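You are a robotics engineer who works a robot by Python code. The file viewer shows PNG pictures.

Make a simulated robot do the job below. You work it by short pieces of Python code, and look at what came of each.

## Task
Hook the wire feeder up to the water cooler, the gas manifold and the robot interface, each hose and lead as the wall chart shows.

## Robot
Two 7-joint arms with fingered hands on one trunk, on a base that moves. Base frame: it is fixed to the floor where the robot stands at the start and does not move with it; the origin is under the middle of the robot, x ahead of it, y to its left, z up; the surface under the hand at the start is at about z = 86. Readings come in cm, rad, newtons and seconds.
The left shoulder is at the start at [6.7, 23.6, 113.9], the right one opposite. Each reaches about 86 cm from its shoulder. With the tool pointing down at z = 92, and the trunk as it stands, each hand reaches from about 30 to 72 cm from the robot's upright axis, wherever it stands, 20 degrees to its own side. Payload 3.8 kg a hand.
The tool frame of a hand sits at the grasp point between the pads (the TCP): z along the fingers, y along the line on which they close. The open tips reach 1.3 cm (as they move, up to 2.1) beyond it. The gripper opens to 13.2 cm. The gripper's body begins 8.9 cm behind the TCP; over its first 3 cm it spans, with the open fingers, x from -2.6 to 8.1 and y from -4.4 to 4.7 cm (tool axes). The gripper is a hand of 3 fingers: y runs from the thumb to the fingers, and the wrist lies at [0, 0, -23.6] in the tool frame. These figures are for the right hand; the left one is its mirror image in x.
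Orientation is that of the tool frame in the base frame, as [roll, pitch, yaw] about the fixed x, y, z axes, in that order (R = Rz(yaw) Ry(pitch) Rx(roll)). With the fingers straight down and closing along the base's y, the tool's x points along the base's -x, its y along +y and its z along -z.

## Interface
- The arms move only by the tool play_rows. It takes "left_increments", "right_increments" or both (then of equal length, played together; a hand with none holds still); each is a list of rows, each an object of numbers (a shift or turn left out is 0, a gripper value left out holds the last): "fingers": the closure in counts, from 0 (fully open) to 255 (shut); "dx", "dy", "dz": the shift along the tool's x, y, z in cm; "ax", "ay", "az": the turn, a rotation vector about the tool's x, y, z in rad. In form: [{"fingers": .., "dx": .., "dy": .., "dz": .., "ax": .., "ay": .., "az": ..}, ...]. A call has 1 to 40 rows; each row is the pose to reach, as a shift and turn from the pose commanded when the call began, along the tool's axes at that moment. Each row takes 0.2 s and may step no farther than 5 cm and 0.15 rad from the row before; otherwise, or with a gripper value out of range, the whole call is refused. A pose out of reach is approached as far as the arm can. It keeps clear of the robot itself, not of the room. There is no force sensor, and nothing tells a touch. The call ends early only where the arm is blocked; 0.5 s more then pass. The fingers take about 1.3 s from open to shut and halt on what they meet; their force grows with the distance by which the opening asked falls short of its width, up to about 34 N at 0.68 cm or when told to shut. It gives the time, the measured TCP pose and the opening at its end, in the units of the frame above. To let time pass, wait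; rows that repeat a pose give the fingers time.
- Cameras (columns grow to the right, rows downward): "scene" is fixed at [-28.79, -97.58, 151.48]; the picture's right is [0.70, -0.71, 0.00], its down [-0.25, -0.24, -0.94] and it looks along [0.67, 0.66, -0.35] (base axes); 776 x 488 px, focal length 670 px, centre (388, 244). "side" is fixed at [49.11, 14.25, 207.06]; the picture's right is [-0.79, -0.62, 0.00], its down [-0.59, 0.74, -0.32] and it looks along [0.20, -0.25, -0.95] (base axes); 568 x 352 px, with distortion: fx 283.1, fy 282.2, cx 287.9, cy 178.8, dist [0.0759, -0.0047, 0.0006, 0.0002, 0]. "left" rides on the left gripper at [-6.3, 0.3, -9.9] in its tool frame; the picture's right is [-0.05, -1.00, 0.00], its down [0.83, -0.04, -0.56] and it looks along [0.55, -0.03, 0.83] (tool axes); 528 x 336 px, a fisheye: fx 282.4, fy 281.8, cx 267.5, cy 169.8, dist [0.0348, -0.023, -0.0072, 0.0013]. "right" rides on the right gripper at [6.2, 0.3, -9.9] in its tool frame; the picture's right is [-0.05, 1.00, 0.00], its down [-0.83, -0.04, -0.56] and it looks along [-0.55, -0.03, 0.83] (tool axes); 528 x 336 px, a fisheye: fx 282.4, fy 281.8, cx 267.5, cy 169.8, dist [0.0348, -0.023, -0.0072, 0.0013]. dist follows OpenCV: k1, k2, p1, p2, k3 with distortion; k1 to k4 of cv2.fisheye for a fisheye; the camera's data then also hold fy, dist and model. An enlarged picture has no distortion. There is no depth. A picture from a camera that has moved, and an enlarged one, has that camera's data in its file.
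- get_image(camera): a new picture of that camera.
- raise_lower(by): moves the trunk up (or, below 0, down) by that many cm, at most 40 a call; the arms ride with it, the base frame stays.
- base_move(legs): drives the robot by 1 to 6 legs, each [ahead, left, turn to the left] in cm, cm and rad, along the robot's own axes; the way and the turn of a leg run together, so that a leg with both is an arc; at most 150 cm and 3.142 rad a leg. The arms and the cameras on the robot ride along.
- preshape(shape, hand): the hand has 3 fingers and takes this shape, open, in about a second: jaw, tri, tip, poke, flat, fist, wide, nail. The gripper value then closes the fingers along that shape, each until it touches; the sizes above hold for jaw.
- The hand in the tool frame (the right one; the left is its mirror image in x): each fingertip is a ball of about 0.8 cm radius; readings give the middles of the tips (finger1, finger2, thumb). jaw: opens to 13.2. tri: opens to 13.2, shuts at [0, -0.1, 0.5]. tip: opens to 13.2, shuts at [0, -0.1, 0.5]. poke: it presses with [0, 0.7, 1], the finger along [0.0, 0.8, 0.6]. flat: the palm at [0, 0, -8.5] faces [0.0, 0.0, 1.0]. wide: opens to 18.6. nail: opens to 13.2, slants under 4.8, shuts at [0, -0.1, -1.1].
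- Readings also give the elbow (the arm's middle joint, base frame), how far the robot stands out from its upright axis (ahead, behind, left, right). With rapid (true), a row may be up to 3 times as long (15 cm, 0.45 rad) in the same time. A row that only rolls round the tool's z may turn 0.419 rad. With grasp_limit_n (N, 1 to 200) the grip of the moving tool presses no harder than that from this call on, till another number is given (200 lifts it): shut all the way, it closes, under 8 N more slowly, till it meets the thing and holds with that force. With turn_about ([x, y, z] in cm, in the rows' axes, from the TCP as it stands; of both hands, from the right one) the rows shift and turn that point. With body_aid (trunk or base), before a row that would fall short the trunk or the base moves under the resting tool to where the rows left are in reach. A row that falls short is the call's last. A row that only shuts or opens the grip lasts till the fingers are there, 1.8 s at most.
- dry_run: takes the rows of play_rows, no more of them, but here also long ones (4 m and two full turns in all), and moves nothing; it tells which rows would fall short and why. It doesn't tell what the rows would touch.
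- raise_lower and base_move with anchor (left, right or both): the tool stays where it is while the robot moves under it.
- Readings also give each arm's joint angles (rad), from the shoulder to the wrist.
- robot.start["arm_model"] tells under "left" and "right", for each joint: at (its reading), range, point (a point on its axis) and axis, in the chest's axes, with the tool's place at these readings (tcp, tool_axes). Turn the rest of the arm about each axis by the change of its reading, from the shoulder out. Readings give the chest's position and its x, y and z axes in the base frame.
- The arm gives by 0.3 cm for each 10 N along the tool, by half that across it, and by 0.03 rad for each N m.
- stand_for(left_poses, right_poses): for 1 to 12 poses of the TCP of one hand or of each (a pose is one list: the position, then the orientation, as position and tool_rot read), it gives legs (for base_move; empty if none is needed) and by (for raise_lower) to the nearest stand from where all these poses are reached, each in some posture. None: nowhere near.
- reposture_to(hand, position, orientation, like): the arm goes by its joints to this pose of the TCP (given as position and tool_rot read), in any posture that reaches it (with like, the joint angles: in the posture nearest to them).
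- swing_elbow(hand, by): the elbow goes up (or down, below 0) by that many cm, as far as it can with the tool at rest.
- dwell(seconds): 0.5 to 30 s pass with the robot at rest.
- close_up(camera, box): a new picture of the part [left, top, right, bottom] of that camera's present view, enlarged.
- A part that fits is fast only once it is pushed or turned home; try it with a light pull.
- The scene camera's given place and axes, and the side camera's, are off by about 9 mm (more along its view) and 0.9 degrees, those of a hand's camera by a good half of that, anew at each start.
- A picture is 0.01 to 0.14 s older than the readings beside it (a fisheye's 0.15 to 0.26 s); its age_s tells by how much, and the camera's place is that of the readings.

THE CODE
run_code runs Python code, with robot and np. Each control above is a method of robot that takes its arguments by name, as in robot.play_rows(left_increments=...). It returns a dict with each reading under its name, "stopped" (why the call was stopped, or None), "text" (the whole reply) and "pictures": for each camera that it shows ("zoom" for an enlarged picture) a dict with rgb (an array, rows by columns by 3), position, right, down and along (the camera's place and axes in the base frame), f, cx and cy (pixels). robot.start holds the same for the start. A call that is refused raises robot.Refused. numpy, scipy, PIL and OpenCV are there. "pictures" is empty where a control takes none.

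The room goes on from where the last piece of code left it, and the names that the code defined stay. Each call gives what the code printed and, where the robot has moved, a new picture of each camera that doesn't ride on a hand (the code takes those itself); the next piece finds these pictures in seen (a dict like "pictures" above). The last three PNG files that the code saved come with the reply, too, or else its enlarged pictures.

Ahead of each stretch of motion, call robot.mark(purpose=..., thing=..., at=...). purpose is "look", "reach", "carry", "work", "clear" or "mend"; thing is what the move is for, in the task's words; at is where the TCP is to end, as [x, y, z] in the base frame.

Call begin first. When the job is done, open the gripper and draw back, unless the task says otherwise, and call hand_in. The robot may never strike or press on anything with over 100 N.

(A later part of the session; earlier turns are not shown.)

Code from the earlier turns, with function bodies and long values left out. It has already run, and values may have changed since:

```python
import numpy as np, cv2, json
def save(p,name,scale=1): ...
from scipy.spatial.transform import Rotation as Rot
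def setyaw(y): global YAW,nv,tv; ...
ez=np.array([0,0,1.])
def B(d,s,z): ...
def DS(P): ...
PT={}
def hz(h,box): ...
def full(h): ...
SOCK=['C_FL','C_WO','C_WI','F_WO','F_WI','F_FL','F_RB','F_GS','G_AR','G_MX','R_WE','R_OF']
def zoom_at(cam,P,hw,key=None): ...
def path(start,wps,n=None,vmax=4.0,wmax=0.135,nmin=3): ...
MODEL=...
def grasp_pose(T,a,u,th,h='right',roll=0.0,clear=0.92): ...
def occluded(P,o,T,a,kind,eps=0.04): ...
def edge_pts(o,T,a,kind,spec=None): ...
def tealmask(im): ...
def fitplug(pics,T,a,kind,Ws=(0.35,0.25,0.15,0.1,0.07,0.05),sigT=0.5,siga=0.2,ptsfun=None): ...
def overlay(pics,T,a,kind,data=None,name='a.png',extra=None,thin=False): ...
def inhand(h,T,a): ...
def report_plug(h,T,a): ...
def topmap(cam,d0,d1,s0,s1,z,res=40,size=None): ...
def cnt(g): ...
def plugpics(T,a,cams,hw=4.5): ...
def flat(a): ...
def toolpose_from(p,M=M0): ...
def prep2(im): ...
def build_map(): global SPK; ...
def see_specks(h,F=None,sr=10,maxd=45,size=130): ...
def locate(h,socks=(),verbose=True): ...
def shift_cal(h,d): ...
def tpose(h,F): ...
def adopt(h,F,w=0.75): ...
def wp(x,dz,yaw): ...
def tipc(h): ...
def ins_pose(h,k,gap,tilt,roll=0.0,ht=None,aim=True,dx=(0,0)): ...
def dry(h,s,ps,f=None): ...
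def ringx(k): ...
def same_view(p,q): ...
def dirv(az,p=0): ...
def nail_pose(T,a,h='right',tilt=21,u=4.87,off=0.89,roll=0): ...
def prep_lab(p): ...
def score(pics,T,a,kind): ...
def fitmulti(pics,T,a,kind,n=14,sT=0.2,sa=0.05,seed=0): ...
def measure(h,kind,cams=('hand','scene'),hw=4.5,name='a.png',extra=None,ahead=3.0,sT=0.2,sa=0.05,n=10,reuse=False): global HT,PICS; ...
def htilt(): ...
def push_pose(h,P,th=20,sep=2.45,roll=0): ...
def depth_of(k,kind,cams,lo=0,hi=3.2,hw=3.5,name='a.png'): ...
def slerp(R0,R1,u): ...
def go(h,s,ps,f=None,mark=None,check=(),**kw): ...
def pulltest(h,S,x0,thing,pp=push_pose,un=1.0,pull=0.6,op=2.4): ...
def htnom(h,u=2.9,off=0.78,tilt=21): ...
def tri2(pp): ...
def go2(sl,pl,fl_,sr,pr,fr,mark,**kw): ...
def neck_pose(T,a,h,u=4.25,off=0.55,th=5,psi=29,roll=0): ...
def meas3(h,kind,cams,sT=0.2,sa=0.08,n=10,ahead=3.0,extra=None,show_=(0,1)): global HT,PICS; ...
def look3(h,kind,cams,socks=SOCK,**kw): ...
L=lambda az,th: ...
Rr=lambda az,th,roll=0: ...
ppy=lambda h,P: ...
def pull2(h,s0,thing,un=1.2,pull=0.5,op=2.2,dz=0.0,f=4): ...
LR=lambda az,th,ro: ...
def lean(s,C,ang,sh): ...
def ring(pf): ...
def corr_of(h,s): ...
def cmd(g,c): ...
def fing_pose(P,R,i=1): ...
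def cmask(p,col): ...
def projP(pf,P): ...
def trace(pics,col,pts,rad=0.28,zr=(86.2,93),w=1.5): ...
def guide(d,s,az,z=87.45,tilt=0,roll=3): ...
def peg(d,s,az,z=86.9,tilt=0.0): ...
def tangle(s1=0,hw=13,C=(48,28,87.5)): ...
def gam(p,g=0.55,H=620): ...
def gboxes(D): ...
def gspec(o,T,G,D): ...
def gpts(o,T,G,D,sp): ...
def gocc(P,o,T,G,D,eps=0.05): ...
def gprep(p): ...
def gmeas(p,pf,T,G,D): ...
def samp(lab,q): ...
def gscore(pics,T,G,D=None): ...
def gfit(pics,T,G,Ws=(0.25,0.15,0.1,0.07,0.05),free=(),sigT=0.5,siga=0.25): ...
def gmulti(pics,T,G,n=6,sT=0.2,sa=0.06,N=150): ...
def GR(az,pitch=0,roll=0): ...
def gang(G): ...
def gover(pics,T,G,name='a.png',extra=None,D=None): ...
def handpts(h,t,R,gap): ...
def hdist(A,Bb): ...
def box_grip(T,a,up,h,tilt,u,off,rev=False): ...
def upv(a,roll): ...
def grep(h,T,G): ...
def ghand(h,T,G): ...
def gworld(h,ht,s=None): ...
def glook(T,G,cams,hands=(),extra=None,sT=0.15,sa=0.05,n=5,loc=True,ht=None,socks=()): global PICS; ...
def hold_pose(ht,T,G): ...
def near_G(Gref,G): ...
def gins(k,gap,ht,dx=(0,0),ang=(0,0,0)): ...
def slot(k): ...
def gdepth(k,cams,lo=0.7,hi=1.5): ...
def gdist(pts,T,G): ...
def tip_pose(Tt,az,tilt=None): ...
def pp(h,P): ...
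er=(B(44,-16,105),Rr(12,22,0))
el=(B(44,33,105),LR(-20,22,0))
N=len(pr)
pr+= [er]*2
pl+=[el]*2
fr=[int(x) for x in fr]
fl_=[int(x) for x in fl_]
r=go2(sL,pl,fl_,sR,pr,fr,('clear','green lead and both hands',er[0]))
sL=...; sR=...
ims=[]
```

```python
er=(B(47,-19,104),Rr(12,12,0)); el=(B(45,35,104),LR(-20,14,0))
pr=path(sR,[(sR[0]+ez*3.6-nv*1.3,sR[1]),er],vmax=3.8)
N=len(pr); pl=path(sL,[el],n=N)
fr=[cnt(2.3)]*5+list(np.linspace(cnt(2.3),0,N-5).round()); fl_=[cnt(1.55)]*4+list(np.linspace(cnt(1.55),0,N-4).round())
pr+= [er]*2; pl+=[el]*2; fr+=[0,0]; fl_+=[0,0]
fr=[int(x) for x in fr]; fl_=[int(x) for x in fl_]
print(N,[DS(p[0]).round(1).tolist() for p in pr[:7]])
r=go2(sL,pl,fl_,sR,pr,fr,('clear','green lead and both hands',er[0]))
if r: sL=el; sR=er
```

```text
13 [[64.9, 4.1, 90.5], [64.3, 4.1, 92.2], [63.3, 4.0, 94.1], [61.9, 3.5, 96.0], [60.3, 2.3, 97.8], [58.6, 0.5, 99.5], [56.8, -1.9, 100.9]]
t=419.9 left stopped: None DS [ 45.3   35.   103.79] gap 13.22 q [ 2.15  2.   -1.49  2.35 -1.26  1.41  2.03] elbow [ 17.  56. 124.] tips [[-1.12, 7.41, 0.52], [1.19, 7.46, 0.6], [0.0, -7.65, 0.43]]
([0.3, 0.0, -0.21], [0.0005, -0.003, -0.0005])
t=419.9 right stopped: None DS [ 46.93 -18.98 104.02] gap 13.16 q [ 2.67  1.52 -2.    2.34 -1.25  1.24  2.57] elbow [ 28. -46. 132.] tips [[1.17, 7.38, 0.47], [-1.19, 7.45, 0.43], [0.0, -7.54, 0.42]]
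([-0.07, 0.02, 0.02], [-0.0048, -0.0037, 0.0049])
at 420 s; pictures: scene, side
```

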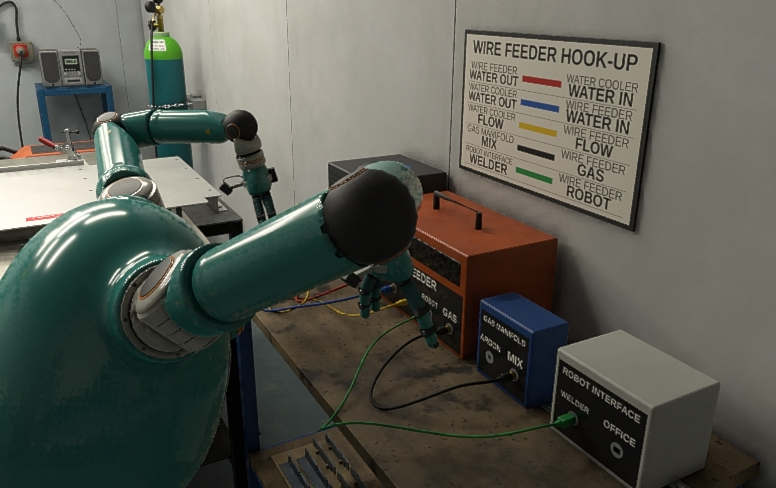

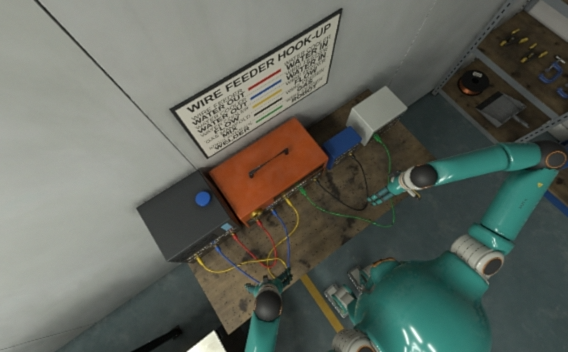

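```python
locate('left',socks=SOCK); locate('right',socks=SOCK)
ims=[]
for k,cam in (('C_FL','left'),('C_WO','left'),('C_WI','left'),('F_WO','left'),('F_WI','left'),('F_FL','left'),('F_RB','right'),('F_GS','right'),('G_MX','right'),('R_WE','right')):
    try:
        p=zoom_at(cam,PT[k]-nv*0.8+ez*1.0,4.6); im=cv2.resize(p['rgb'],(340,340))[::-1,::-1].copy(); cv2.putText(im,k,(5,330),0,0.6,(255,255,255),2); ims.append(im)
    except Exception as e: print(k,e); ims.append(np.zeros((340,340,3),np.uint8))
A=np.vstack([np.hstack(ims[:5]),np.hstack(ims[5:])])
for k,kind,cams,lo,hi in (('C_FL','yel',['side','left'],0.2,1.2),('C_WO','hose',['side','left'],2.3,3.2),('C_WI','hose',['side','left'],2.3,3.2),('F_WO','hose',['side','left'],2.3,3.2),('F_WI','hose',['side','left'],2.3,3.2),('F_FL','yel',['side','scene','left'],0.2,1.2),('F_GS','hose',['side','right'],2.3,3.2),('G_MX','hose',['side','scene','right'],2.3,3.2)):
    print(k,end=': ')
    try: depth_of(k,kind,cams,lo,hi,name='tmp.png')
    except Exception as e: print(e)
for k in ('F_RB','R_WE'):
    print(k); gdepth(k,['side','right'] if k=='F_RB' else ['scene','side','right'])
save(A,'a.png')
save(topmap('side',74,30,60,-50,87.5,res=14),'b.png')
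save(topmap('side',72,60,58,-44,91,res=16.5),'c.png')
```

```text
located left specks 100 socks 0 inliers 98 med 0.38 corr [-0.1737, -0.175, 0.0064, -0.0013, 0.0003, -0.0005]
located right specks 108 socks 2 inliers 103 med 0.59 corr [-0.3337, 0.146, -0.1098, -0.0018, 0.0012, -0.0006]
C_FL: side depth 0.88 score 94
left depth 0.92 score 86
depth 0.88 of 0.90
C_WO: side depth 3.04 score 114
left depth 2.98 score 75
depth 2.86 of 2.87
C_WI: side depth 2.84 score 123
left depth 2.82 score 116
depth 2.84 of 2.87
F_WO: side depth 2.82 score 128
left depth 2.98 score 113
depth 2.84 of 2.87
F_WI: side depth 2.80 score 114
left depth 2.78 score 93
depth 2.84 of 2.87
F_FL: side depth 0.82 score 95
scene depth 0.88 score 50
left depth 0.96 score 92
depth 0.88 of 0.90
F_GS: side depth 2.82 score 120
right depth 2.94 score 111
depth 2.92 of 2.87
G_MX: side depth 2.84 score 120
scene depth 2.90 score 94
right depth 2.92 score 105
depth 2.86 of 2.87
F_RB
side depth 1.28 102
right depth 1.28 56
depth 1.28 of 1.3
R_WE
scene depth 1.34 83
side depth 1.42 92
right depth 1.14 5
depth 1.28 of 1.3
at 420 s; pictures: a.png, b.png, c.png
```

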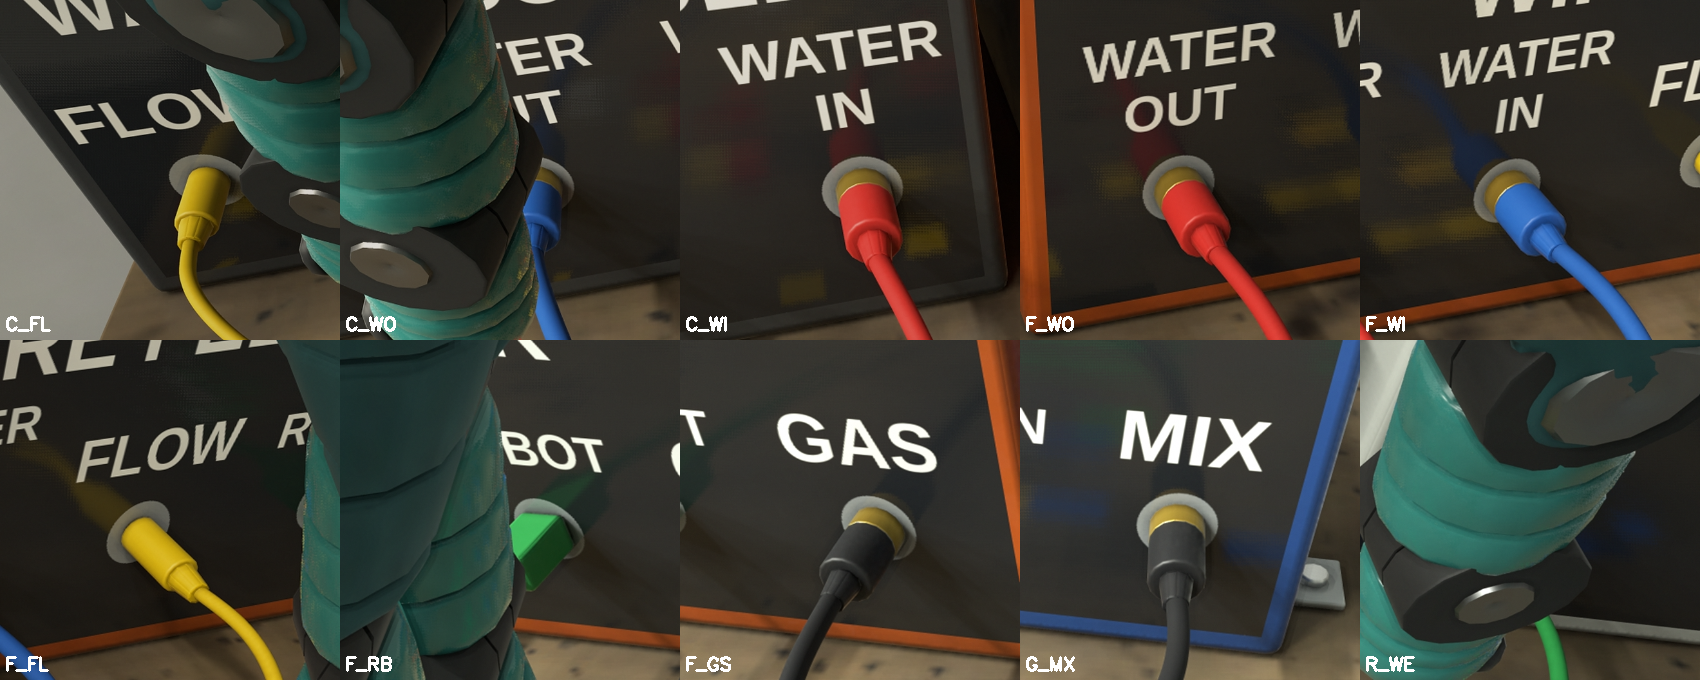

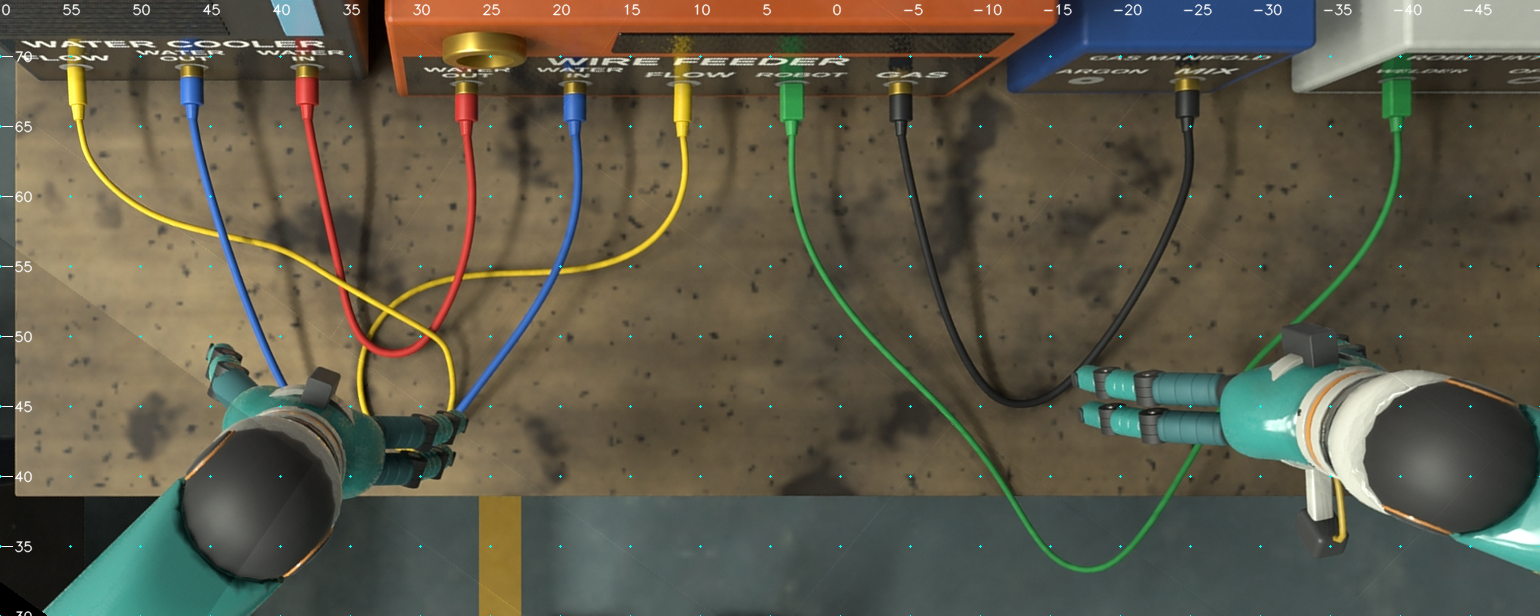

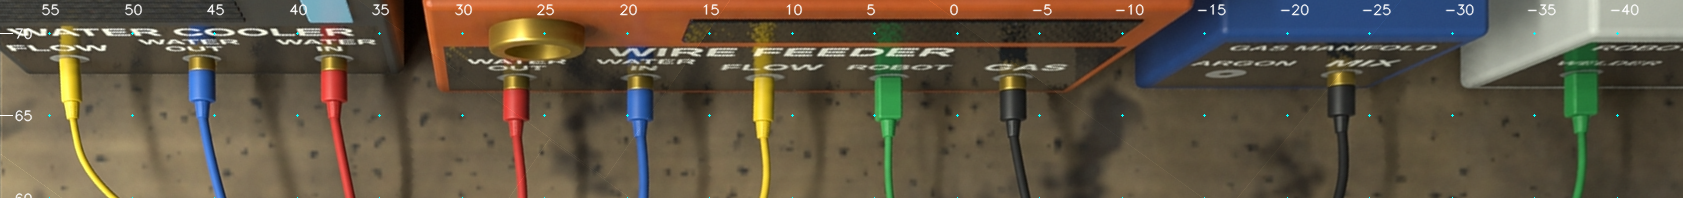

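Request:
hand_in()

```text
Handed in.
```

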